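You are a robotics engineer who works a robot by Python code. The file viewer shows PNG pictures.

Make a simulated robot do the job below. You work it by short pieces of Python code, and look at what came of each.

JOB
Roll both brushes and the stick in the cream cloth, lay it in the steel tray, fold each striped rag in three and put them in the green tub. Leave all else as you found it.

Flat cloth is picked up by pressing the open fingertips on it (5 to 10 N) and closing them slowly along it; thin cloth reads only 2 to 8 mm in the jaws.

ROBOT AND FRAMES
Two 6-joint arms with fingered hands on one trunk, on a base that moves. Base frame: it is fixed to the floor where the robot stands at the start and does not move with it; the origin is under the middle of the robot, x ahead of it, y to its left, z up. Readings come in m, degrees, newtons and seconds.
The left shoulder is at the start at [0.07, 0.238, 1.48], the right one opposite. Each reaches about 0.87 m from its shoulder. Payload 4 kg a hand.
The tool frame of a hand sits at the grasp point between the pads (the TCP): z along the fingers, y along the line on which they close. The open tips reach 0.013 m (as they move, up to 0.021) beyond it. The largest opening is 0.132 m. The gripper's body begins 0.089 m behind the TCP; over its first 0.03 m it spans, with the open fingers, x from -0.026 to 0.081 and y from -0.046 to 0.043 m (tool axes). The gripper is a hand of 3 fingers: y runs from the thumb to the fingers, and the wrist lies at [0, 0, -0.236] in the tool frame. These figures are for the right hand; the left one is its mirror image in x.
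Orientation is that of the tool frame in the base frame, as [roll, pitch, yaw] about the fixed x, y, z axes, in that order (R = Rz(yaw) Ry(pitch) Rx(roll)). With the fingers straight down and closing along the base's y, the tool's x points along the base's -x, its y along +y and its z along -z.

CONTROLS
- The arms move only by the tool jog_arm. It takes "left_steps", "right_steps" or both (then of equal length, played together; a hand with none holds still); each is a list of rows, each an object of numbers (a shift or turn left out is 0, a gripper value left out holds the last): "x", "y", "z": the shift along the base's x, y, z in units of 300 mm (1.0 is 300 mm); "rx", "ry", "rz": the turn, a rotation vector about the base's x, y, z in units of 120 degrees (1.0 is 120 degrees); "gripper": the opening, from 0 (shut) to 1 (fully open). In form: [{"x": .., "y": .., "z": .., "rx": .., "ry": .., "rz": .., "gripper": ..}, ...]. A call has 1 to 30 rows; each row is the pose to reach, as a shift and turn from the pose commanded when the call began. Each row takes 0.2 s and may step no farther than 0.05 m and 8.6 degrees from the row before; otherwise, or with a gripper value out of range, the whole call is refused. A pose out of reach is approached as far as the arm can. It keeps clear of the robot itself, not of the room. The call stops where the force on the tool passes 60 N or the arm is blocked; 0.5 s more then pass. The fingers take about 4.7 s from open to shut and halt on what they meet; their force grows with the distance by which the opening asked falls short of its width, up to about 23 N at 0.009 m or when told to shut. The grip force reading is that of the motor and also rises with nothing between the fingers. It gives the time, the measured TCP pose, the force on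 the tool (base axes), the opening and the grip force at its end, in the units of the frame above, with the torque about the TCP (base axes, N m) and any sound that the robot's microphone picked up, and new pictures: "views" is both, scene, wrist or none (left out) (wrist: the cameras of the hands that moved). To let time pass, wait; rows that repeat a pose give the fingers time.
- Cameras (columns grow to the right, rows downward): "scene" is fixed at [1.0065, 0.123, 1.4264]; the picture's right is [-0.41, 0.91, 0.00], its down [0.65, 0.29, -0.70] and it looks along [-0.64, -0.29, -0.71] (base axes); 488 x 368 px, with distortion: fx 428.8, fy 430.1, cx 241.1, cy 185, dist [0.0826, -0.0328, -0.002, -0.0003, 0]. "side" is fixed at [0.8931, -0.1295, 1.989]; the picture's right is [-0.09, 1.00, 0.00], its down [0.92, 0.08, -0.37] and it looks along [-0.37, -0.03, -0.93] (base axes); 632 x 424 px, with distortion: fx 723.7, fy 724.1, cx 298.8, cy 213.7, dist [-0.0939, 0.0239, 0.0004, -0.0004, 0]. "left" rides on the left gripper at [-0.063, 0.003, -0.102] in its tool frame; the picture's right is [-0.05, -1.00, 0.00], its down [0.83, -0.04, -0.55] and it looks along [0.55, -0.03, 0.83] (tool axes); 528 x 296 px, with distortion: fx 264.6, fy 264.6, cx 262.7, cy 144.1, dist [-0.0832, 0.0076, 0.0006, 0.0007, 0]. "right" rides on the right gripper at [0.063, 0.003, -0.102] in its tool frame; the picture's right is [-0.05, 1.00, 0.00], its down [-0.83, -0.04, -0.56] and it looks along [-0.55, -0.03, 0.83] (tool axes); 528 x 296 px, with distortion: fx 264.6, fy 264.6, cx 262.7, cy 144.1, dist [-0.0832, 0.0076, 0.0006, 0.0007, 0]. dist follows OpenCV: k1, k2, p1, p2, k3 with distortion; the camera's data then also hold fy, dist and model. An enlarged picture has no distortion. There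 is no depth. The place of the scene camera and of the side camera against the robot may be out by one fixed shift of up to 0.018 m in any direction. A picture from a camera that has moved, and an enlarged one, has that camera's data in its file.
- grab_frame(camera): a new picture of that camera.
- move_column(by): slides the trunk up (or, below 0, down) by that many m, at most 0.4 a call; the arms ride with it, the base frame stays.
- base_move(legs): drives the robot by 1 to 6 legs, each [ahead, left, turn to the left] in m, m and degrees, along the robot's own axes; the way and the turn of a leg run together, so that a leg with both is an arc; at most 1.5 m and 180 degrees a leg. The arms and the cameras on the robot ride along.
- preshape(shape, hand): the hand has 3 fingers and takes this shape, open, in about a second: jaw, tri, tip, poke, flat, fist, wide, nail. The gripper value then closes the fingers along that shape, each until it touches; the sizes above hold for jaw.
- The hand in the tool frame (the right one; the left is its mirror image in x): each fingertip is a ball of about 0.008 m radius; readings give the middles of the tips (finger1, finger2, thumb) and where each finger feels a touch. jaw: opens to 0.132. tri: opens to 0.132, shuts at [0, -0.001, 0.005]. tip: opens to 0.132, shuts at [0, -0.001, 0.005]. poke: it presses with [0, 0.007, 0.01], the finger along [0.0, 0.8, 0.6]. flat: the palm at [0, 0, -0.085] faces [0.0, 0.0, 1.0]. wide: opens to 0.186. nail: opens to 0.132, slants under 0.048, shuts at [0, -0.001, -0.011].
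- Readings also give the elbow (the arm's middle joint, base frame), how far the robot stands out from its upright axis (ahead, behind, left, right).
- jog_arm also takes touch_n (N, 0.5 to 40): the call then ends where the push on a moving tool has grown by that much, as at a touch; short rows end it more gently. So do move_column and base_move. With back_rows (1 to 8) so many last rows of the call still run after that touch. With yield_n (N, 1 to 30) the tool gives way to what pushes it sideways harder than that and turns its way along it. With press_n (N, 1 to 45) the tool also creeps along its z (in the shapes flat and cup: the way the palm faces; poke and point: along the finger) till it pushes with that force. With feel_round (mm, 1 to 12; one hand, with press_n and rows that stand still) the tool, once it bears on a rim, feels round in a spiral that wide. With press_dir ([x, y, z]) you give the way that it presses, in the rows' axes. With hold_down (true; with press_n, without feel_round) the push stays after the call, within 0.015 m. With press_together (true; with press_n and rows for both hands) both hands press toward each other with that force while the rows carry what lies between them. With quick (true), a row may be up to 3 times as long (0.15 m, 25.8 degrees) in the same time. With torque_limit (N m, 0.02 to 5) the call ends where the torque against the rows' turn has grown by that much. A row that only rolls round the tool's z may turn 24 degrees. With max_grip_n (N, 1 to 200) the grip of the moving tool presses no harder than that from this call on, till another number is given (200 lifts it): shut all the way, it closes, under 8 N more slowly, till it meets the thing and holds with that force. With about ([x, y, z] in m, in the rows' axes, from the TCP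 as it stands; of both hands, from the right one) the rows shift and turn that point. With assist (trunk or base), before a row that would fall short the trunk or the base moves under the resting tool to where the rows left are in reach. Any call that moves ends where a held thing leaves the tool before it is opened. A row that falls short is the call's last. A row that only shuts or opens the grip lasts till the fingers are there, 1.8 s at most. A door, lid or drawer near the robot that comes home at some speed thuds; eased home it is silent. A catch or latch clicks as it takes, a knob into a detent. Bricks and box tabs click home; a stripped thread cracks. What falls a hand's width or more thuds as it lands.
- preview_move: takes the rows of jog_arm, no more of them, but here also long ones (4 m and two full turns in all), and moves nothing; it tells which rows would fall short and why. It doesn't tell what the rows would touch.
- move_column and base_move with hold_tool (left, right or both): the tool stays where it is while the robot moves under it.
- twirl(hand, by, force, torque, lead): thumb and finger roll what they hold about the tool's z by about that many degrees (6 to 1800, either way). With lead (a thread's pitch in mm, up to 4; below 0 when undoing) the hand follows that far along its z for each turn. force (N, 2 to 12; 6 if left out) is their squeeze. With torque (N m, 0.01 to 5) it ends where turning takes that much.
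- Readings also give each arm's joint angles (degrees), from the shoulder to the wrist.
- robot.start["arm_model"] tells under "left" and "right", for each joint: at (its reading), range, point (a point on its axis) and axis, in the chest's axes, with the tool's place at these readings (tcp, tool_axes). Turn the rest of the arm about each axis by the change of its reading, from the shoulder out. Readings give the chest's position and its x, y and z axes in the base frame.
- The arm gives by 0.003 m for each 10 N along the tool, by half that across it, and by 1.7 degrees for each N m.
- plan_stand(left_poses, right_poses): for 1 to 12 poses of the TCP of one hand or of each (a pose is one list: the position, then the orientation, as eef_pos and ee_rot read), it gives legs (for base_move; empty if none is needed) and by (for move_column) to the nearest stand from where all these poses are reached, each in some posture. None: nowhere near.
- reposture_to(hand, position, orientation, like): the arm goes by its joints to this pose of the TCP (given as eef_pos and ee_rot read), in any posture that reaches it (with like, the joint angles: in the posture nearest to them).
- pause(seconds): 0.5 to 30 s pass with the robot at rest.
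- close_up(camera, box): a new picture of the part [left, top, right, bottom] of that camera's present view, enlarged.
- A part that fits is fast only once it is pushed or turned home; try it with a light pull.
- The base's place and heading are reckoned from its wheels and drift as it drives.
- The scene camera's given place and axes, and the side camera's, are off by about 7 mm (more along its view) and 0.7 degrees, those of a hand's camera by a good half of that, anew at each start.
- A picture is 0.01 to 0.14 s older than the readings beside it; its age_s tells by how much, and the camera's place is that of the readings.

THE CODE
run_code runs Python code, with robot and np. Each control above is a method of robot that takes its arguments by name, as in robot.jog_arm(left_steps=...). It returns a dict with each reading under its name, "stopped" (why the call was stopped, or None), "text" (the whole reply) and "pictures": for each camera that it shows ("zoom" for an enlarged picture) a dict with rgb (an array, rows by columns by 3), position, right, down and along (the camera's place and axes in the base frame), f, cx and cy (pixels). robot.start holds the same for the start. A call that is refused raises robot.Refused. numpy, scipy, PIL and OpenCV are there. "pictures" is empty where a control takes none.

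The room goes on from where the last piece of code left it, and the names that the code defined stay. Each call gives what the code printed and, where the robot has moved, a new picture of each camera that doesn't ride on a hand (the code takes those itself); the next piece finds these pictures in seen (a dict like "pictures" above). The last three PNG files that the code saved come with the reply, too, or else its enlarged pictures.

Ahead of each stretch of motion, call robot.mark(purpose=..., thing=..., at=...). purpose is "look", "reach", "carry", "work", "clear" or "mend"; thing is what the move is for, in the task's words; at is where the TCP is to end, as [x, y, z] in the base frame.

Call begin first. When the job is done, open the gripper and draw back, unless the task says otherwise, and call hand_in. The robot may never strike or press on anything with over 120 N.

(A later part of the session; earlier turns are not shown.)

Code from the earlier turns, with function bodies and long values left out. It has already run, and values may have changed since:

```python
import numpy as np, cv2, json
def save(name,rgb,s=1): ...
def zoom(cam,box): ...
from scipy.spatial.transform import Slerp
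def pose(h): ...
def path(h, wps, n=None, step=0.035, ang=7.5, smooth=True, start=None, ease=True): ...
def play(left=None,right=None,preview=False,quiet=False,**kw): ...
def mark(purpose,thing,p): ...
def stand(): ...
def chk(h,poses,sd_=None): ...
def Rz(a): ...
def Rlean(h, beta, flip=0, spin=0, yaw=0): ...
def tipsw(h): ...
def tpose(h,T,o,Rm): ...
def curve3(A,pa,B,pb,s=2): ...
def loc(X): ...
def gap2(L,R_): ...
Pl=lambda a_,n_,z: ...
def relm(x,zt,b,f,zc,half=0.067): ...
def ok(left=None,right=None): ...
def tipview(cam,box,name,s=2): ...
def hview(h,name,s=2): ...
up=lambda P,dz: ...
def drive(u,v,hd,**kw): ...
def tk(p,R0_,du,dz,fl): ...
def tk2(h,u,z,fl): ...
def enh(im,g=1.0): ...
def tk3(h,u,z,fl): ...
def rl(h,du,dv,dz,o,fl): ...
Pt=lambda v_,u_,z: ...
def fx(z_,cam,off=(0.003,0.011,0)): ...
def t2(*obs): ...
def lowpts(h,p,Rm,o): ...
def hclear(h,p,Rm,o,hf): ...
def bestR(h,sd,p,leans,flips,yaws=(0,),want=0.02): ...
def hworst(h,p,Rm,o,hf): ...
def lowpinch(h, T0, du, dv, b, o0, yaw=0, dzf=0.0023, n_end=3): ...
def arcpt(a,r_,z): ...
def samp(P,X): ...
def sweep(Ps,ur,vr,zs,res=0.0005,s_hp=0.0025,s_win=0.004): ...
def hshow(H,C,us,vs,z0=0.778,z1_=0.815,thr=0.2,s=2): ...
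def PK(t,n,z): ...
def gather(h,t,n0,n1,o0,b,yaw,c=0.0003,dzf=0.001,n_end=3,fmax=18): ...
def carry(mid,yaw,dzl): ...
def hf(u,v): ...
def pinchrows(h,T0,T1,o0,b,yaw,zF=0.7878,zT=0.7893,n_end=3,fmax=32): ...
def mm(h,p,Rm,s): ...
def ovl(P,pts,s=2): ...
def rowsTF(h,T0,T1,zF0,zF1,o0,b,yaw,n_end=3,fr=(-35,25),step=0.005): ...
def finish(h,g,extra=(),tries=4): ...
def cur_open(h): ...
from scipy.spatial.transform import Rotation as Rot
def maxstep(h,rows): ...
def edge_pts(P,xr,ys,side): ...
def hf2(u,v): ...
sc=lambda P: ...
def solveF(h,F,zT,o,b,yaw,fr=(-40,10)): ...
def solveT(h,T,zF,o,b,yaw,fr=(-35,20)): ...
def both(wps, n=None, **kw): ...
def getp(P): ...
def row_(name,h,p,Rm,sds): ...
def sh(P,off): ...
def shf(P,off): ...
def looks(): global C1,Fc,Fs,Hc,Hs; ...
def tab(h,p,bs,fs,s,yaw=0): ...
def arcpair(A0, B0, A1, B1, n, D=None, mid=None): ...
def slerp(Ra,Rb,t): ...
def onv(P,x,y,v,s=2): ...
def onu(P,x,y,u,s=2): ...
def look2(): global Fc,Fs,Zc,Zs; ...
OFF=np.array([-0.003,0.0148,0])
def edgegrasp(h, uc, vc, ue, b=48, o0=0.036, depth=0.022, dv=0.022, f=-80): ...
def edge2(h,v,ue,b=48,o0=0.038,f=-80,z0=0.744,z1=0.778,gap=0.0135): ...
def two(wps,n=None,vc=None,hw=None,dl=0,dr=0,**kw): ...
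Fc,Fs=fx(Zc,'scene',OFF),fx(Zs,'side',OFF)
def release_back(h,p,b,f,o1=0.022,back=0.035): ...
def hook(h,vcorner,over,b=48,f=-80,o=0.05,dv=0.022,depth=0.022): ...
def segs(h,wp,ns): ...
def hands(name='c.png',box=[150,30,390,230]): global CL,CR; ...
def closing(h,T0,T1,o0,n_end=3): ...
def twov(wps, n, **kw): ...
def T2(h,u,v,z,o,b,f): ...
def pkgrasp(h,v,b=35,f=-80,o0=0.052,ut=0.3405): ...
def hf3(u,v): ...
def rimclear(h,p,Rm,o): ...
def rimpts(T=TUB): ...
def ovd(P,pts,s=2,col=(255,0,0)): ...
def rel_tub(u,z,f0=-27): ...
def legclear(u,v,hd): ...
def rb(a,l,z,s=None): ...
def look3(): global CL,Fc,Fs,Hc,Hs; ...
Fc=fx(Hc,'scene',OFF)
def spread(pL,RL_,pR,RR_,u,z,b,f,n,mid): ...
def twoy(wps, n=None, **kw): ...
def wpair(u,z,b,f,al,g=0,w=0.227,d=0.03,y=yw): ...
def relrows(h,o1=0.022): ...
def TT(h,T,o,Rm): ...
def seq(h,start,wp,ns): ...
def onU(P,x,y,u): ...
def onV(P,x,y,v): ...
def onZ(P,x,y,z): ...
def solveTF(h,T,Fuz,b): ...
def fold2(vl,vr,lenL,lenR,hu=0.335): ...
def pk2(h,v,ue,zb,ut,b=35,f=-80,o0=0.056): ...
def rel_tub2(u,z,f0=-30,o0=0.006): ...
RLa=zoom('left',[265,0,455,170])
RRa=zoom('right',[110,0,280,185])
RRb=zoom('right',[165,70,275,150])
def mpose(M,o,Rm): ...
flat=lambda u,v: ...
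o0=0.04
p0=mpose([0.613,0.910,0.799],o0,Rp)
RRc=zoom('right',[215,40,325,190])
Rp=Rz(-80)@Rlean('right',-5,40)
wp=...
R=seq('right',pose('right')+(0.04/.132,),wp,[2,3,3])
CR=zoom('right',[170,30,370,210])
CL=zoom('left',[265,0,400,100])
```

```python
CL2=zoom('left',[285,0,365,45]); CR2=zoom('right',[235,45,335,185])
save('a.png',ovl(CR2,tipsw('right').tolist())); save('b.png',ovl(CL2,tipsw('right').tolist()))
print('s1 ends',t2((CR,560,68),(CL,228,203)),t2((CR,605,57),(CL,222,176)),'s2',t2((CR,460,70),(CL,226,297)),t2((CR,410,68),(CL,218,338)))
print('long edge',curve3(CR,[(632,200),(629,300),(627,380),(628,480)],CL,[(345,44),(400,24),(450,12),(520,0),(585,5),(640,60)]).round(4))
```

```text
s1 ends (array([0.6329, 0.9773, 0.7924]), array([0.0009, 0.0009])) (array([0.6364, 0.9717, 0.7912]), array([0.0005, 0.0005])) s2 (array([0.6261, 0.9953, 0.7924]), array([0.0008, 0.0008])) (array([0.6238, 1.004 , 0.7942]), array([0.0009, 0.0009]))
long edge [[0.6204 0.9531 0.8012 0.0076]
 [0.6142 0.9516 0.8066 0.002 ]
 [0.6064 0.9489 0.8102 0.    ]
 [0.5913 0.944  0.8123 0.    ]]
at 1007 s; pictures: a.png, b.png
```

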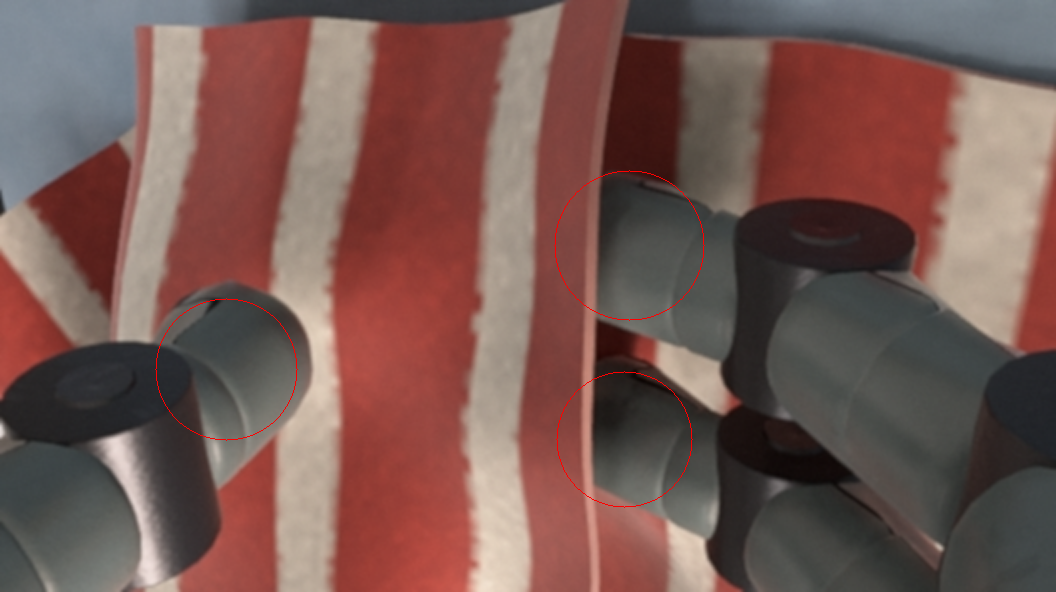

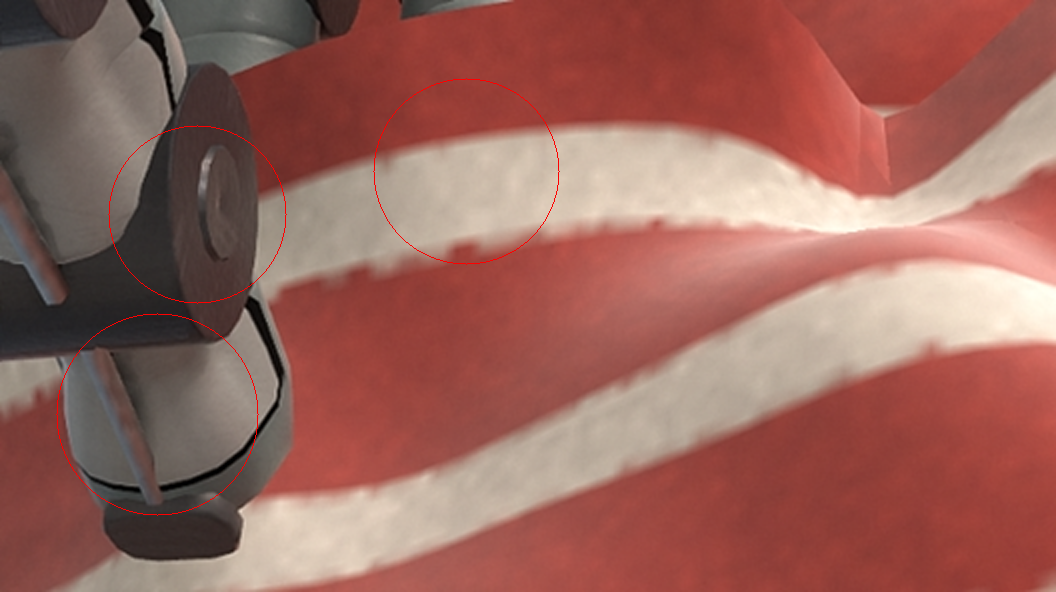

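```python
G=[]
for M,o,f in [([0.608,0.9535,0.796],0.026,35),([0.609,0.954,0.796],0.023,29),([0.610,0.955,0.7965],0.019,26),([0.610,0.956,0.797],0.014,26),([0.610,0.957,0.7975],0.009,26),([0.610,0.958,0.798],0.004,26),([0.610,0.958,0.7985],0,26),([0.610,0.958,0.799],0,26),([0.610,0.958,0.799],0,26),([0.610,0.958,0.799],0,26)]:
    Rm=Rz(-80)@Rlean('right',-3,f); G.append((mpose(M,o,Rm),Rm,o/.132))
print(chk('right',G),maxstep('right',G),[(p-tpose('right',np.zeros(3),g*.132,Rm)).round(3).tolist() for p,Rm,g in G[:7]])
r=play(right=G); print(tipsw('right').round(4))
CR=zoom('right',[170,30,370,210]); CL=zoom('left',[265,0,400,100]); save('a.png',CR['rgb'],2); save('b.png',CL['rgb'],2)
```

```text
(0.017, 'far', 5) (0.003, 6.0) [[0.602, 0.988, 0.821], [0.603, 0.988, 0.816], [0.605, 0.986, 0.813], [0.605, 0.983, 0.811], [0.606, 0.98, 0.81], [0.607, 0.976, 0.808], [0.607, 0.973, 0.807]]
left uvz [0.5412 1.0838 0.9503] z [ 0.52 -0.45 -0.73] y [0.85 0.3  0.42] open 0.0316 gf 0.0 F [0.7 0.9 2.7] q [14.9, -1.4, 0.0, 96.3, 35.6, -87.2, -3.0]
right uvz [0.6088 0.9629 0.8067] z [-0.13  0.42 -0.9 ] y [ 0.16 -0.89 -0.43] open 0.0062 gf 15.4 F [-0.3 -1.   0.4] q [35.1, -8.8, 0.0, 45.8, 18.8, -78.1, 100.7]
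t 1008.8 stopped None chest [0.041 0.809 1.34 ] base [0.3554, 0.7276, -3.7]
  | right joints allow a turn about the tool's z of: [70.0, -270.0]
[[0.6209 0.9596 0.7991]
 [0.5971 0.9554 0.8008]
 [0.6073 0.9682 0.808 ]]
at 1009 s; pictures: scene, side, a.png, b.png
```

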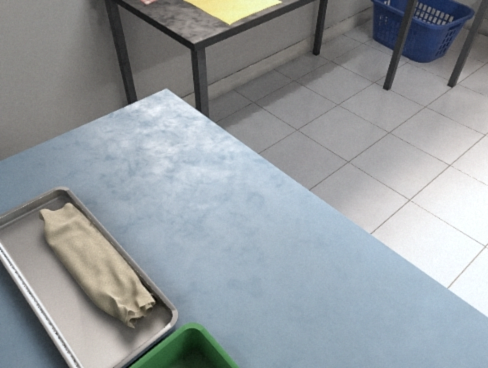

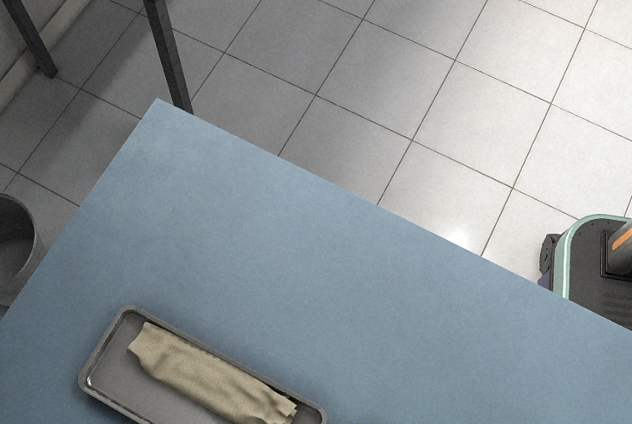

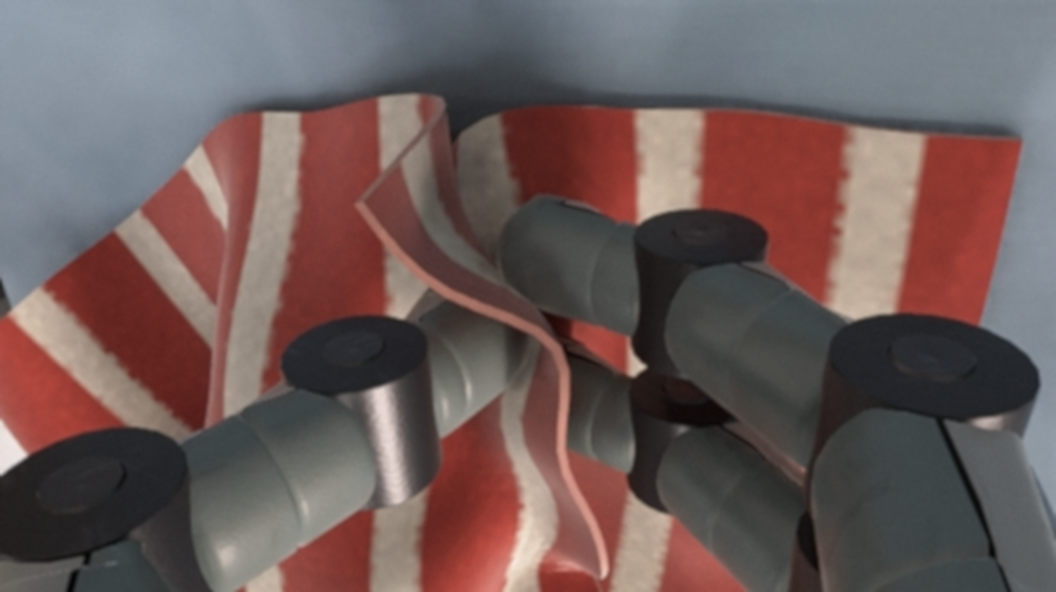

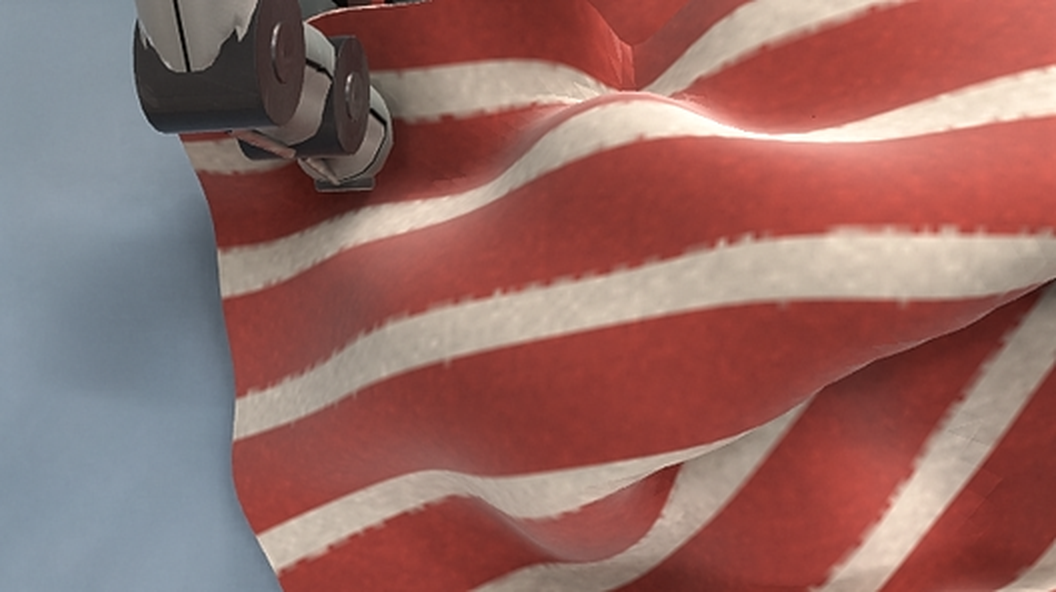

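```python
hd=stand()[2]
Rend=Rz(hd)@Rlean('right',58,-24); R0_=pose('right')[1]; sl=Slerp([0,1],Rot.from_matrix([R0_,Rend]))
Rw=[(np.array([0.607,0.958,0.84]),sl(0.08).as_matrix(),0),(np.array([0.595,0.94,0.94]),sl(0.45).as_matrix(),0),(np.array([0.58,0.925,1.08]),sl(0.8).as_matrix(),0),(np.array([0.57,0.92,1.19]),sl(0.95).as_matrix(),0),(rb(0.53,-0.08,1.275),Rend,0)]
R=path('right',Rw,22)
L1=path('left',[(rb(0.54,0.15,1.0),Rz(hd)@Rlean('left',62,-12),0.036/.132),(rb(0.51,0.17,1.03),Rz(hd)@Rlean('left',88,0),0.036/.132)],14); L=L1+[L1[-1]]*8
print(chk('right',R),chk('left',L),maxstep('right',R),maxstep('left',L),R[-1][0].round(3)); print([mm('right',p,Rm,stand()) for p,Rm,g in R])
```

```text
(0.015, 'abd', 4) (0.068, 'abd', 0) (0.0304, 6.52) (0.0127, 4.37) [0.567 0.913 1.275]
['  29f', '  26a', '  21a', '  18a', '  15a', '  16a', '  18a', '  22a', '  27a', '  35a', '  44a', '  55a', '  67a', '  79w', '  76w', '  69w', '  63w', '  57w', '  52w', '  46w', '  41w', '  38w']
at 1009 s; pictures: none, as the robot has not moved
```

```python
mark('carry','red striped rag',R[-1][0])
r=play(L,R)
TL=hview('left','a.png'); TR=hview('right','b.png')
```

```text
left uvz [0.4631 1.1413 1.0296] z [ 0.34 -0.94 -0.03] y [ 0.94  0.34 -0.  ] open 0.0357 gf 0.0 F [2.  1.6 4.2] q [19.9, 21.1, 0.0, 68.5, 107.7, -97.6, -0.6]
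right uvz [0.5669 0.9133 1.275 ] z [-0.09  0.87 -0.48] y [0.86 0.31 0.4 ] open 0.0059 gf 16.2 F [-0.9 -2.6 -0.3] q [42.3, 10.6, 0.0, 109.8, 74.3, -105.7, 35.0]
t 1014.2 stopped None chest [0.041 0.809 1.34 ] base [0.3554, 0.7276, -3.7]
  | left joints allow a turn about the tool's z of: [170.0, -170.0]
  | right joints allow a turn about the tool's z of: [130.0, -200.0]
at 1014 s; pictures: scene, side, a.png, b.png
```

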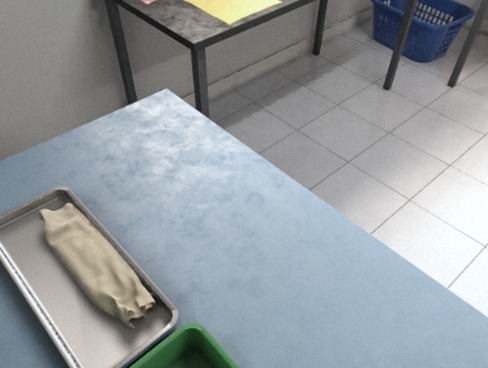

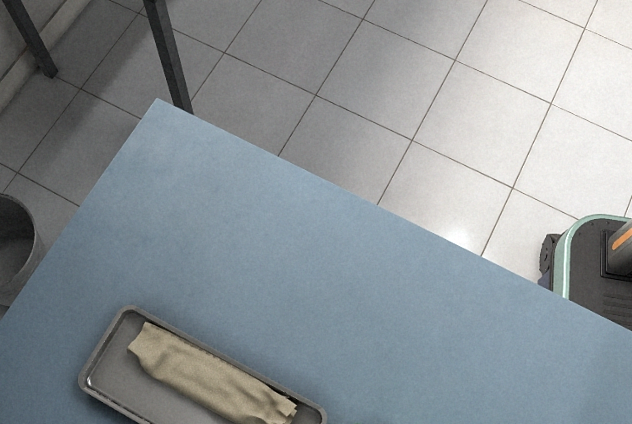

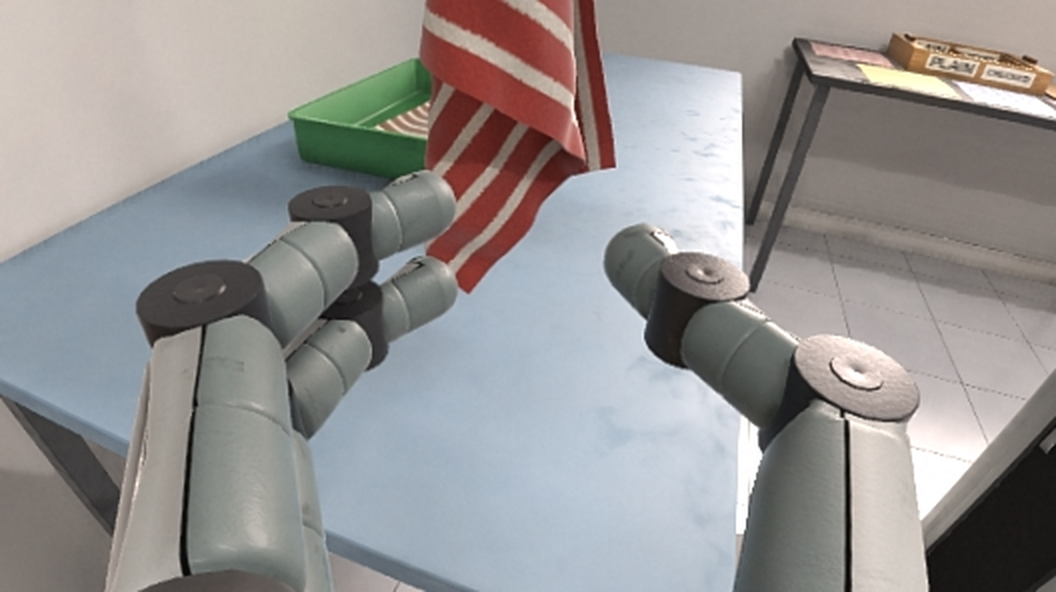

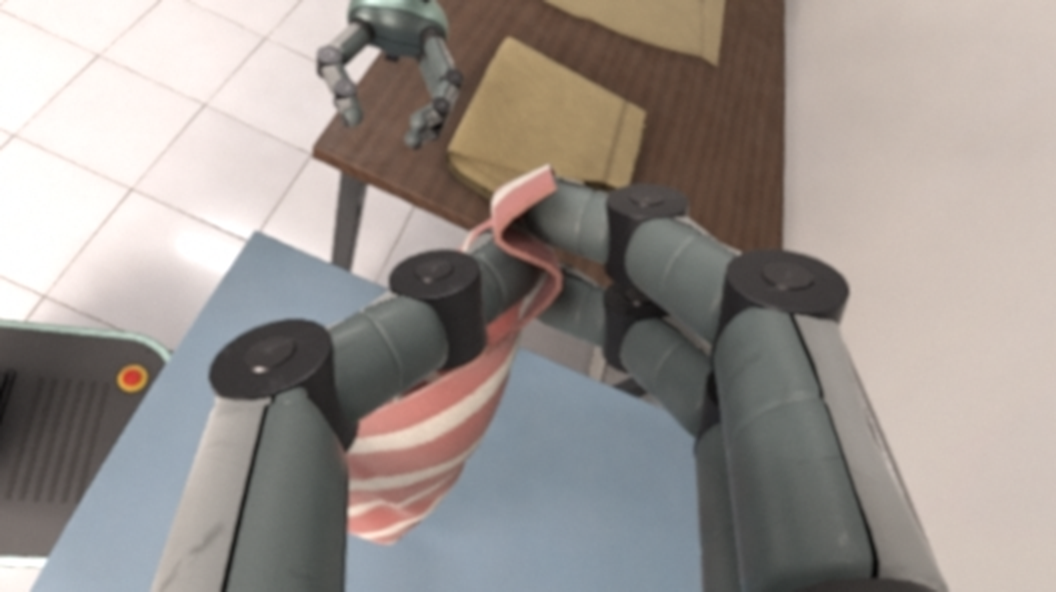

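```python
mark('carry','red striped rag',[0.56,0.34,1.275])
r=drive(0.03,0.42,0)
look3()
```

```text
left uvz [0.5404 0.5808 1.0298] z [ 0.   -1.   -0.03] y [ 1.  0. -0.] open 0.0357 gf 0.1 F [1.8 0.6 4.7] q [19.8, 21.1, 0.0, 68.7, 107.7, -97.5, -0.5]
right uvz [0.5612 0.3311 1.275 ] z [ 0.21  0.85 -0.48] y [0.91 0.   0.4 ] open 0.0056 gf 15.8 F [-1.2 -1.9  0. ] q [42.3, 10.7, 0.0, 109.8, 74.4, -105.6, 35.0]
t 1017.6 stopped None chest [0.031 0.411 1.34 ] base [0.1867, 0.3675, -23.3]
at 1018 s; pictures: scene, side, a.png, b.png, c.png
```

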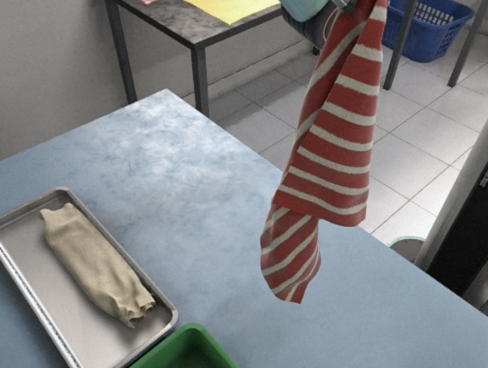

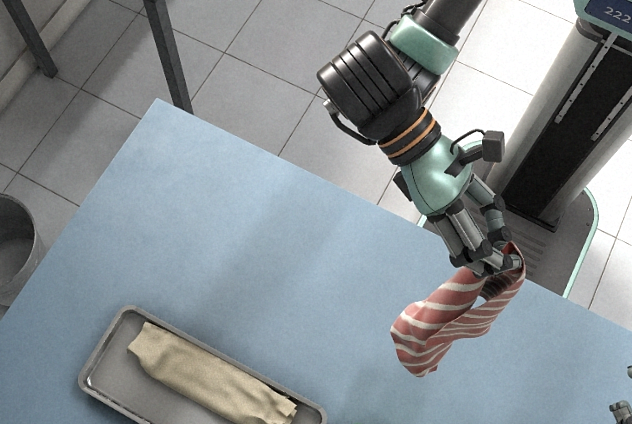

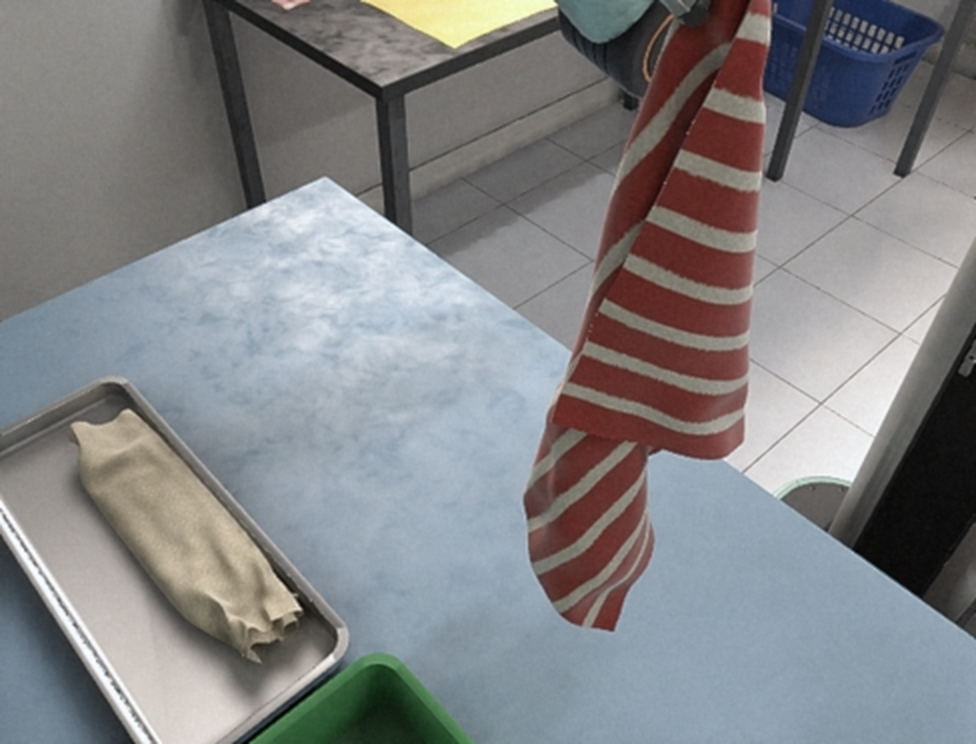

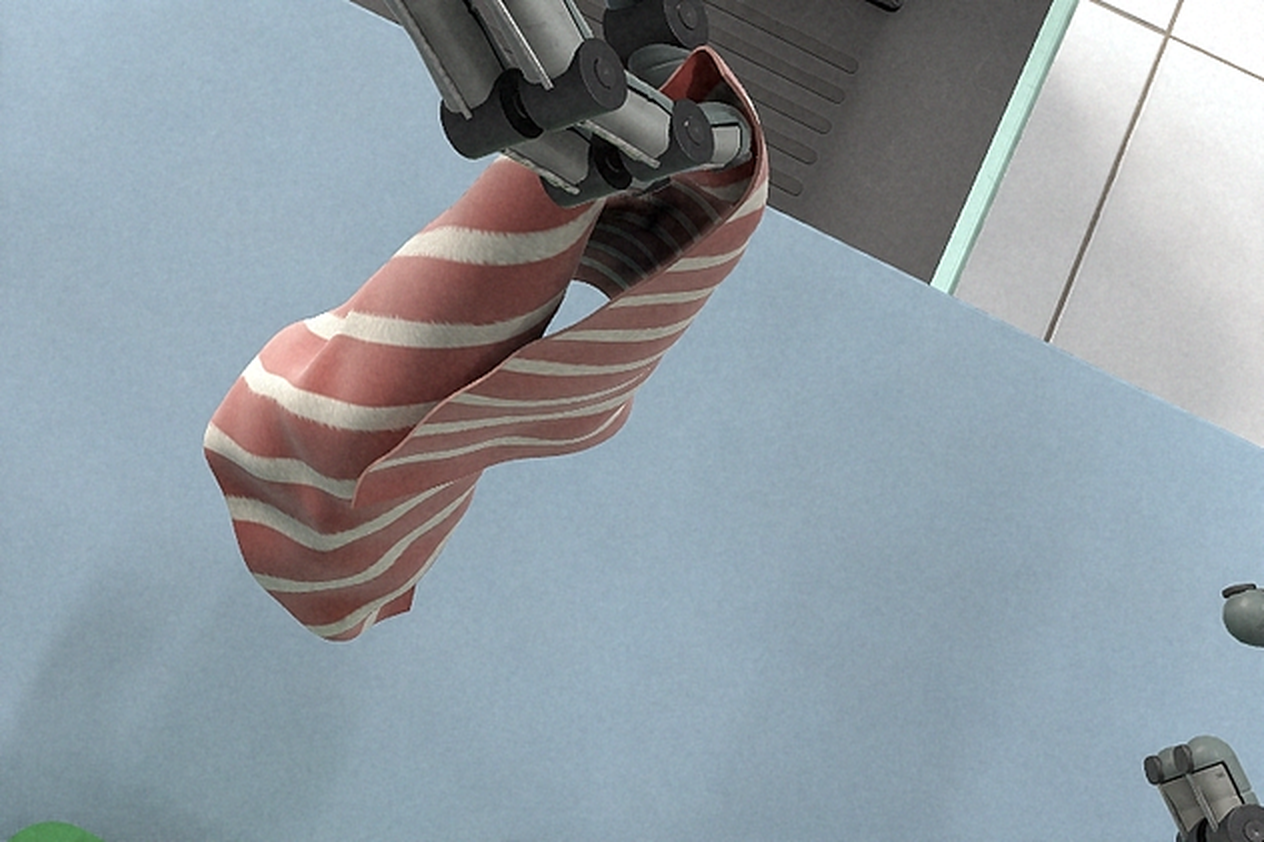

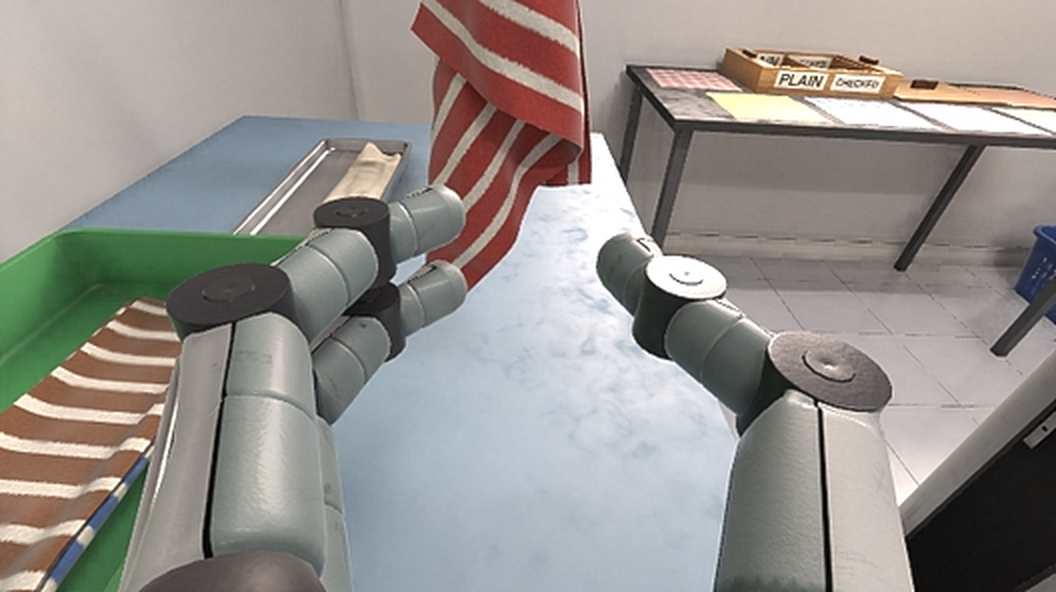

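```python
print('C2',t2((Fs,352,505),(Fc,553,422),(CL,412,29)),'low',t2((Fs,411,610),(Fc,615,631)))
S=stand()
pr=np.array([0.575,0.335,1.28]); Rr=Rz(-12)@Rlean('right',72,-88)
R=path('right',[(pr,Rr,0)],12); print(chk('right',R),maxstep('right',R))
mark('work','red striped rag',pr)
r=play(right=R)
look3()
```

```text
C2 (array([0.6209, 0.3188, 1.0479]), array([0.0023, 0.003 , 0.0018])) low (array([0.5875, 0.3667, 0.8295]), array([0.0015, 0.0015]))
(0.037, 'ring', 9) (0.0014, 5.84)
left uvz [0.5403 0.581  1.03  ] z [ 0.   -1.   -0.03] y [ 1.  0. -0.] open 0.0357 gf 0.0 F [2.1 0.8 4.6] q [19.9, 21.0, 0.0, 68.6, 107.7, -97.6, -0.6]
right uvz [0.5749 0.3357 1.2799] z [ 0.5   0.87 -0.01] y [ 0.03 -0.01  1.  ] open 0.0056 gf 16.0 F [-2.2 -2.5 -0.1] q [20.1, 14.3, 0.0, 121.5, 76.5, -65.2, -30.0]
t 1020.3 stopped None chest [0.031 0.411 1.34 ] base [0.1867, 0.3675, -23.3]
  | right joints allow a turn about the tool's z of: [200.0, -140.0]
at 1020 s; pictures: scene, side, a.png, b.png, c.png
```

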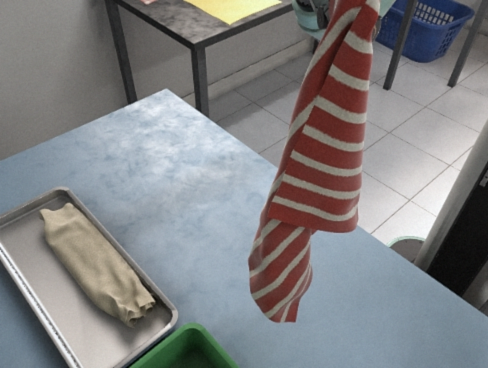

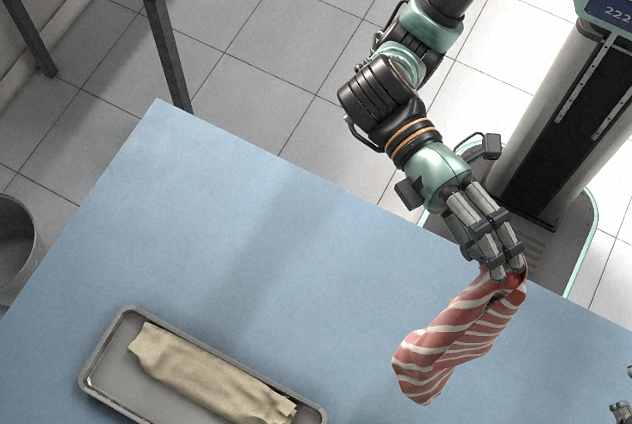

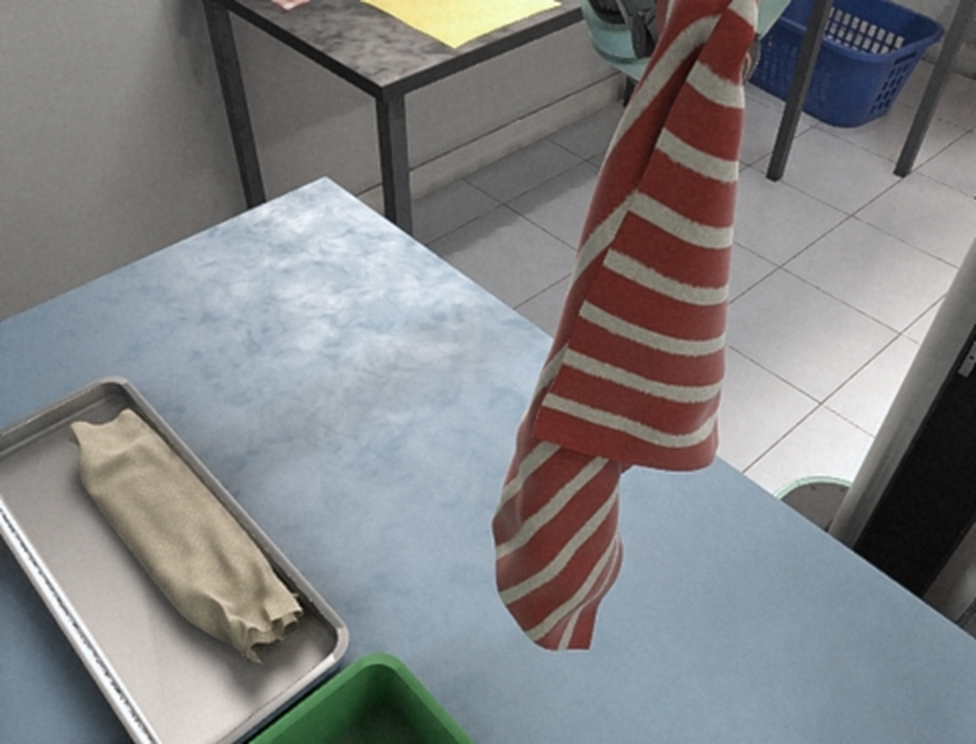

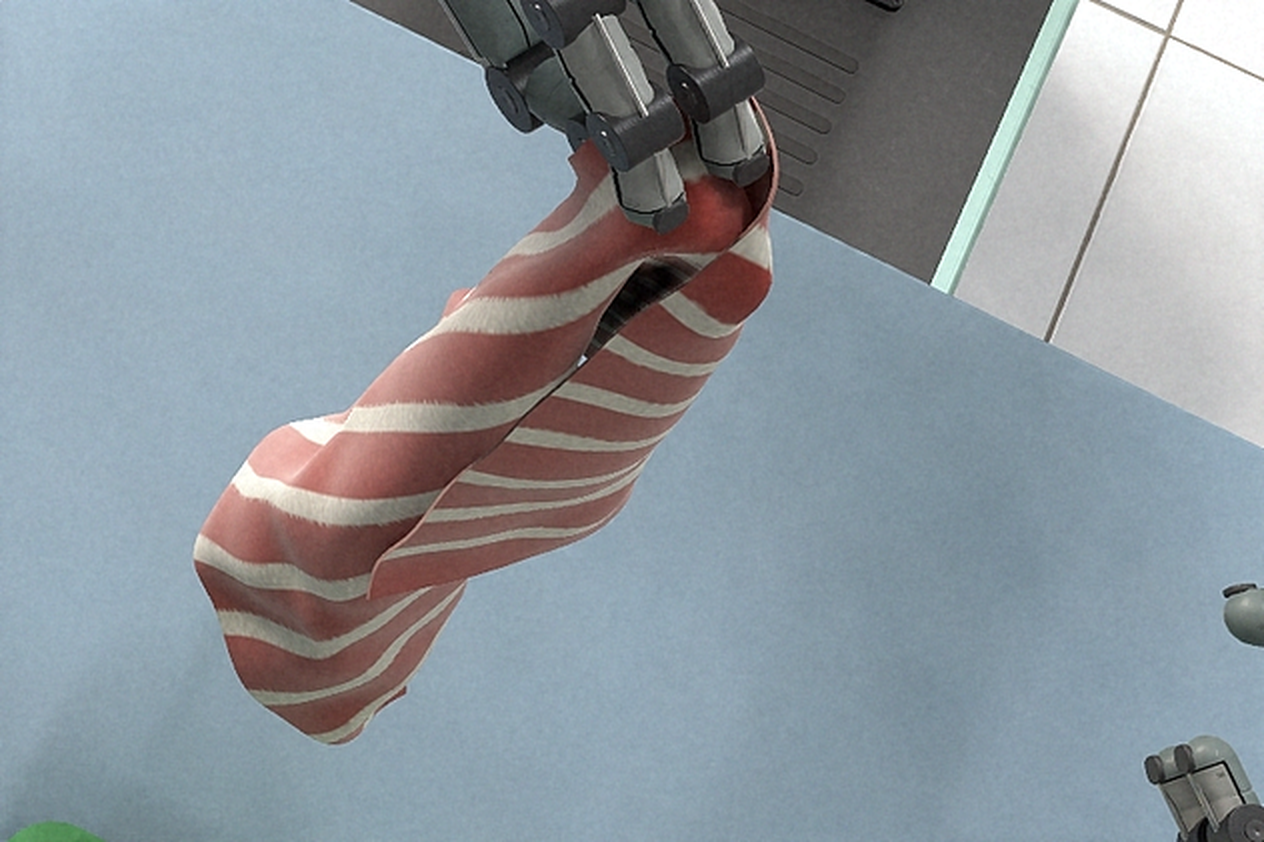

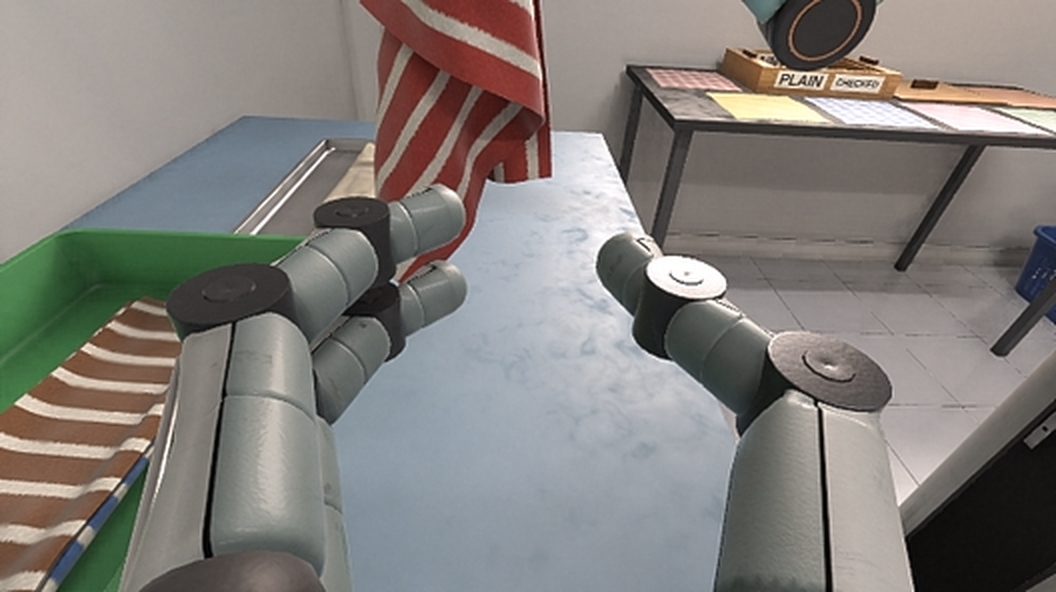

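```python
print('C2',t2((Fs,370,597),(Fc,531,437)),'flap',curve3(Fc,[(531,437),(570,447),(620,463),(680,470),(712,463)],Fs,[(370,597),(420,588),(480,575),(560,548),(610,520),(630,490)]).round(3))
def twist(Rm,b0=55):
    Q=Rot.from_matrix(Rm@Rlean('right',b0,0).T).as_quat(); return np.degrees(2*np.arctan2(Q[2]*np.sign(Q[3]),abs(Q[3]))),np.degrees(2*np.arcsin(np.hypot(Q[0],Q[1])))
for b0 in (45,55,65): print(b0,np.round(twist(Rlean('right',58,-24),b0)),np.round(twist(pose('right')[1],b0)),[np.round(twist(Rz(y)@Rlean('right',b,f),b0)).tolist() for y,b,f in [(0,90,-120),(0,90,-140),(0,90,-155),(15,90,-120),(15,90,-135),(0,105,-130)]])
S=stand()
for p in ([0.56,0.33,1.28],[0.52,0.32,1.28]):
    print(p,[mm('right',p,Rz(y)@Rlean('right',b,f),S) for y,b,f in [(0,90,-140),(10,90,-135),(20,90,-120),(0,105,-130)]])
```

```text
C2 (array([0.648 , 0.3313, 1.0636]), array([0.0008, 0.0008])) flap [[0.648 0.331 1.064 0.001]
 [0.635 0.346 1.057 0.   ]
 [0.615 0.365 1.046 0.   ]
 [0.588 0.386 1.036 0.   ]
 [0.57  0.393 1.032 0.002]]
45 [ 3. 27.] [14. 88.] [[71.0, 111.0], [97.0, 123.0], [124.0, 130.0], [86.0, 111.0], [105.0, 120.0], [102.0, 109.0]]
55 [ 1. 24.] [ 4. 88.] [[57.0, 114.0], [82.0, 129.0], [110.0, 138.0], [72.0, 114.0], [90.0, 125.0], [90.0, 114.0]]
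65 [-1. 25.] [-5. 88.] [[42.0, 117.0], [63.0, 134.0], [90.0, 145.0], [57.0, 117.0], [71.0, 130.0], [76.0, 119.0]]
[0.56, 0.33, 1.28] [' 106w', '  63w', '  21w', '  36w']
[0.52, 0.32, 1.28] ['  75r', '  75w', '  31w', '  45w']
at 1020 s; pictures: none, as the robot has not moved
```

```python
pr=np.array([0.54,0.33,1.275]); Rr=Rz(5)@Rlean('right',100,-148); print(twist(Rr))
R=path('right',[(np.array([0.555,0.332,1.28]),Rz(-2)@Rlean('right',92,-115),0),(pr,Rr,0)],14)
L=path('left',[(np.array([0.545,0.52,1.04]),Rz(-3)@Rlean('left',96,0),0.036/.132)],14)
print(chk('right',R),maxstep('right',R),chk('left',L))
mark('work','red striped rag',pr)
r=play(L,R)
look3()
```

```text
(np.float64(115.61303116115032), np.float64(126.84559088158063))
(0.042, 'ring', 0) (0.003, 5.84) (0.057, 'far', 13)
left uvz [0.5452 0.5197 1.0393] z [-0.05 -0.99  0.1 ] y [ 1.   -0.05  0.  ] open 0.0357 gf 0.0 F [2.3 0.8 4.5] q [22.3, 12.4, 0.0, 64.5, 106.7, -98.8, -2.0]
right uvz [0.5398 0.329  1.2753] z [-0.18  0.97 -0.14] y [-0.84 -0.08  0.53] open 0.0056 gf 15.3 F [-1.4 -4.   1. ] q [40.5, 12.9, 0.0, 91.6, 103.5, -102.7, -106.2]
t 1023.7 stopped None chest [0.031 0.411 1.34 ] base [0.1867, 0.3675, -23.3]
  | left joints allow a turn about the tool's z of: [170.0, -170.0]
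  | right joints allow a turn about the tool's z of: [270.0, -60.0]
at 1024 s; pictures: scene, side, a.png, b.png, c.png
```

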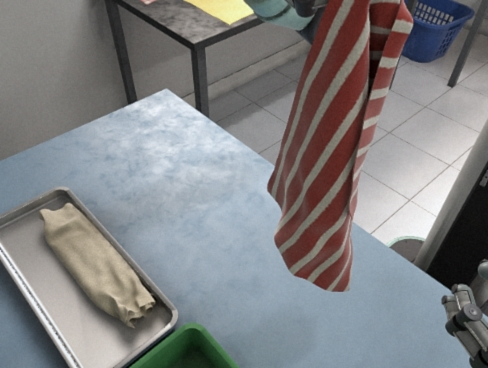

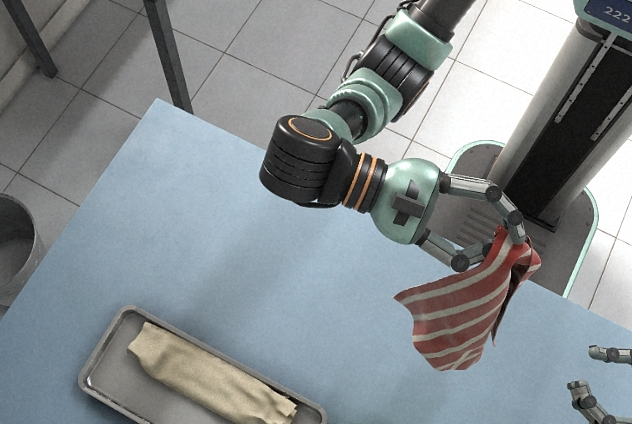

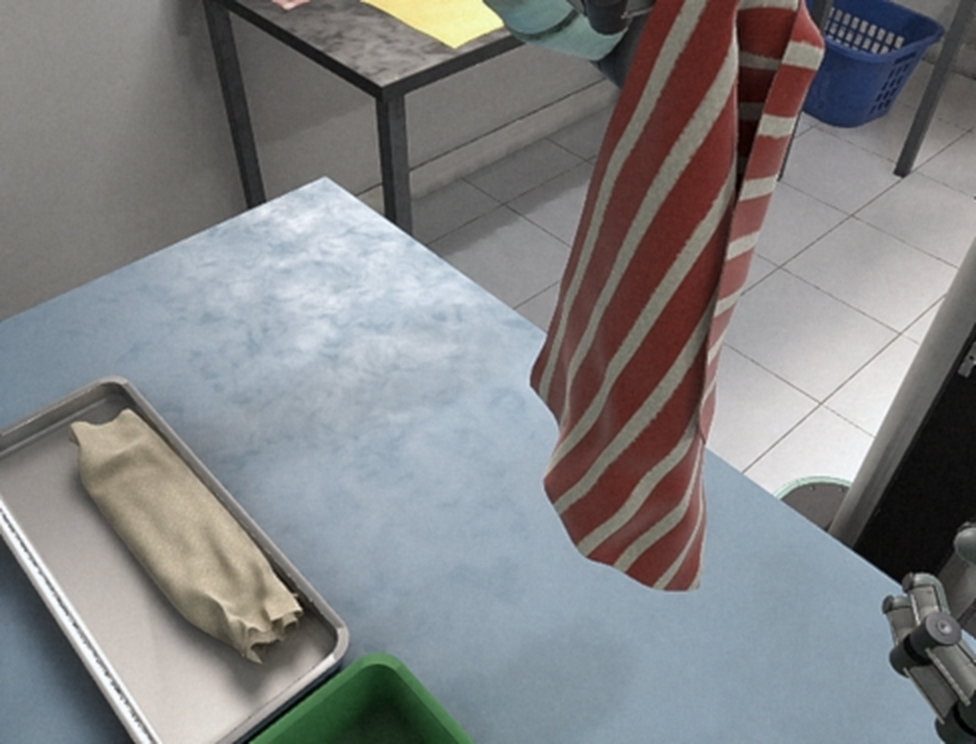

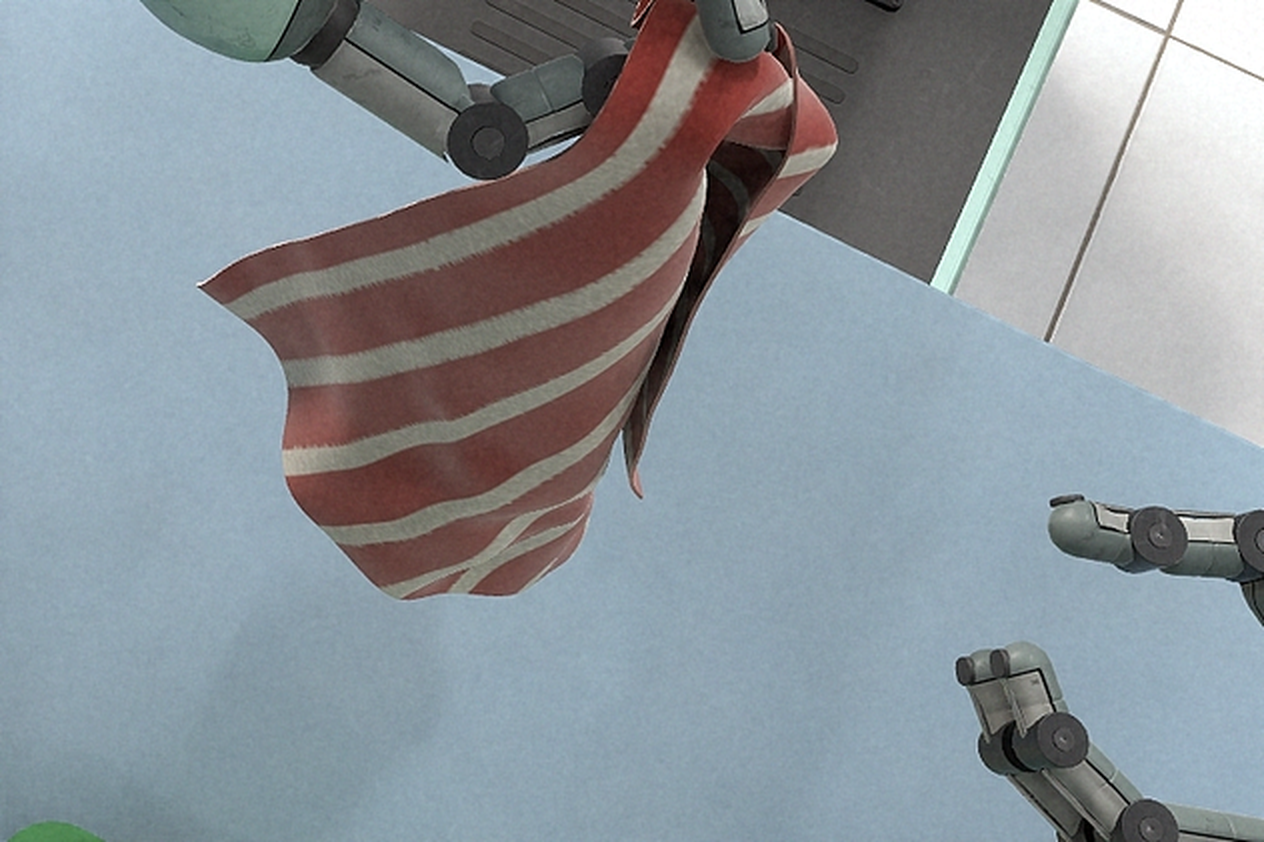

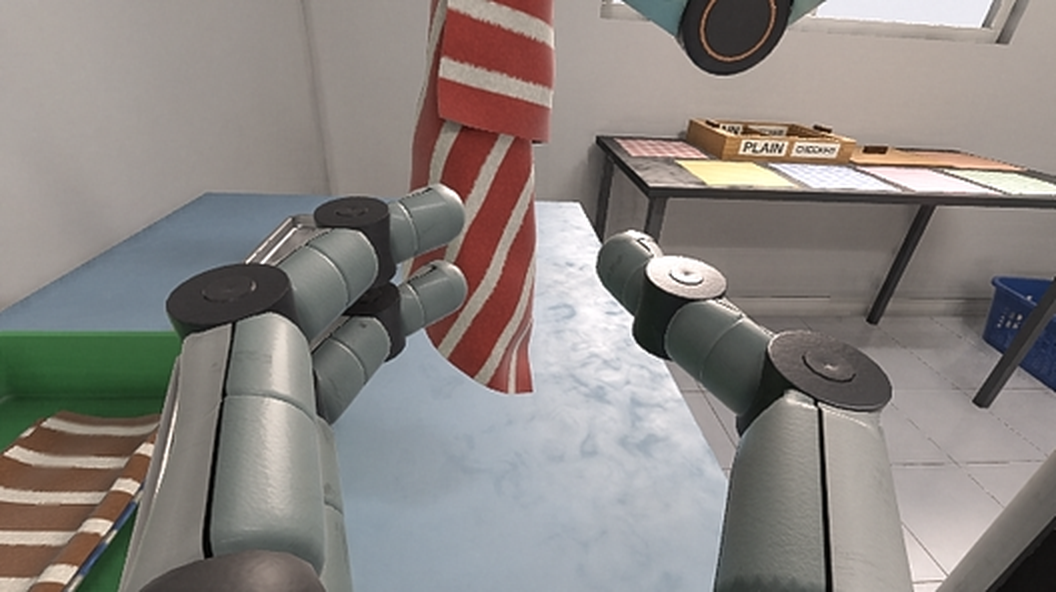

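```python
Zs5=zoom('side',[470,290,540,370]); Zc5=zoom('scene',[315,160,385,260]); CL5=zoom('left',[190,0,300,110])
Gs,Gc=fx(Zs5,'side',OFF),fx(Zc5,'scene',OFF)
save('a.png',Zs5['rgb'],2); save('b.png',Zc5['rgb'],2); save('c.png',CL5['rgb'],2)
print('C2',t2((Fs,641,497),(Fc,704,443),(CL,437,114)),t2((Fs,641,497),(CL,437,114)))
print('thumb',t2((Fs,1076,529),(CL,629,266)),tipsw('left').round(4))
```

```text
C2 (array([0.5803, 0.3919, 1.0584]), array([0.0007, 0.0005, 0.0003])) (array([0.5802, 0.3918, 1.0587]), array([0.0005, 0.0005]))
thumb (array([0.5178, 0.5164, 1.0395]), array([0.0012, 0.0012])) [[0.5714 0.5149 1.0518]
 [0.5703 0.5122 1.0278]
 [0.5181 0.5169 1.0395]]
at 1025 s; pictures: a.png, b.png, c.png
```

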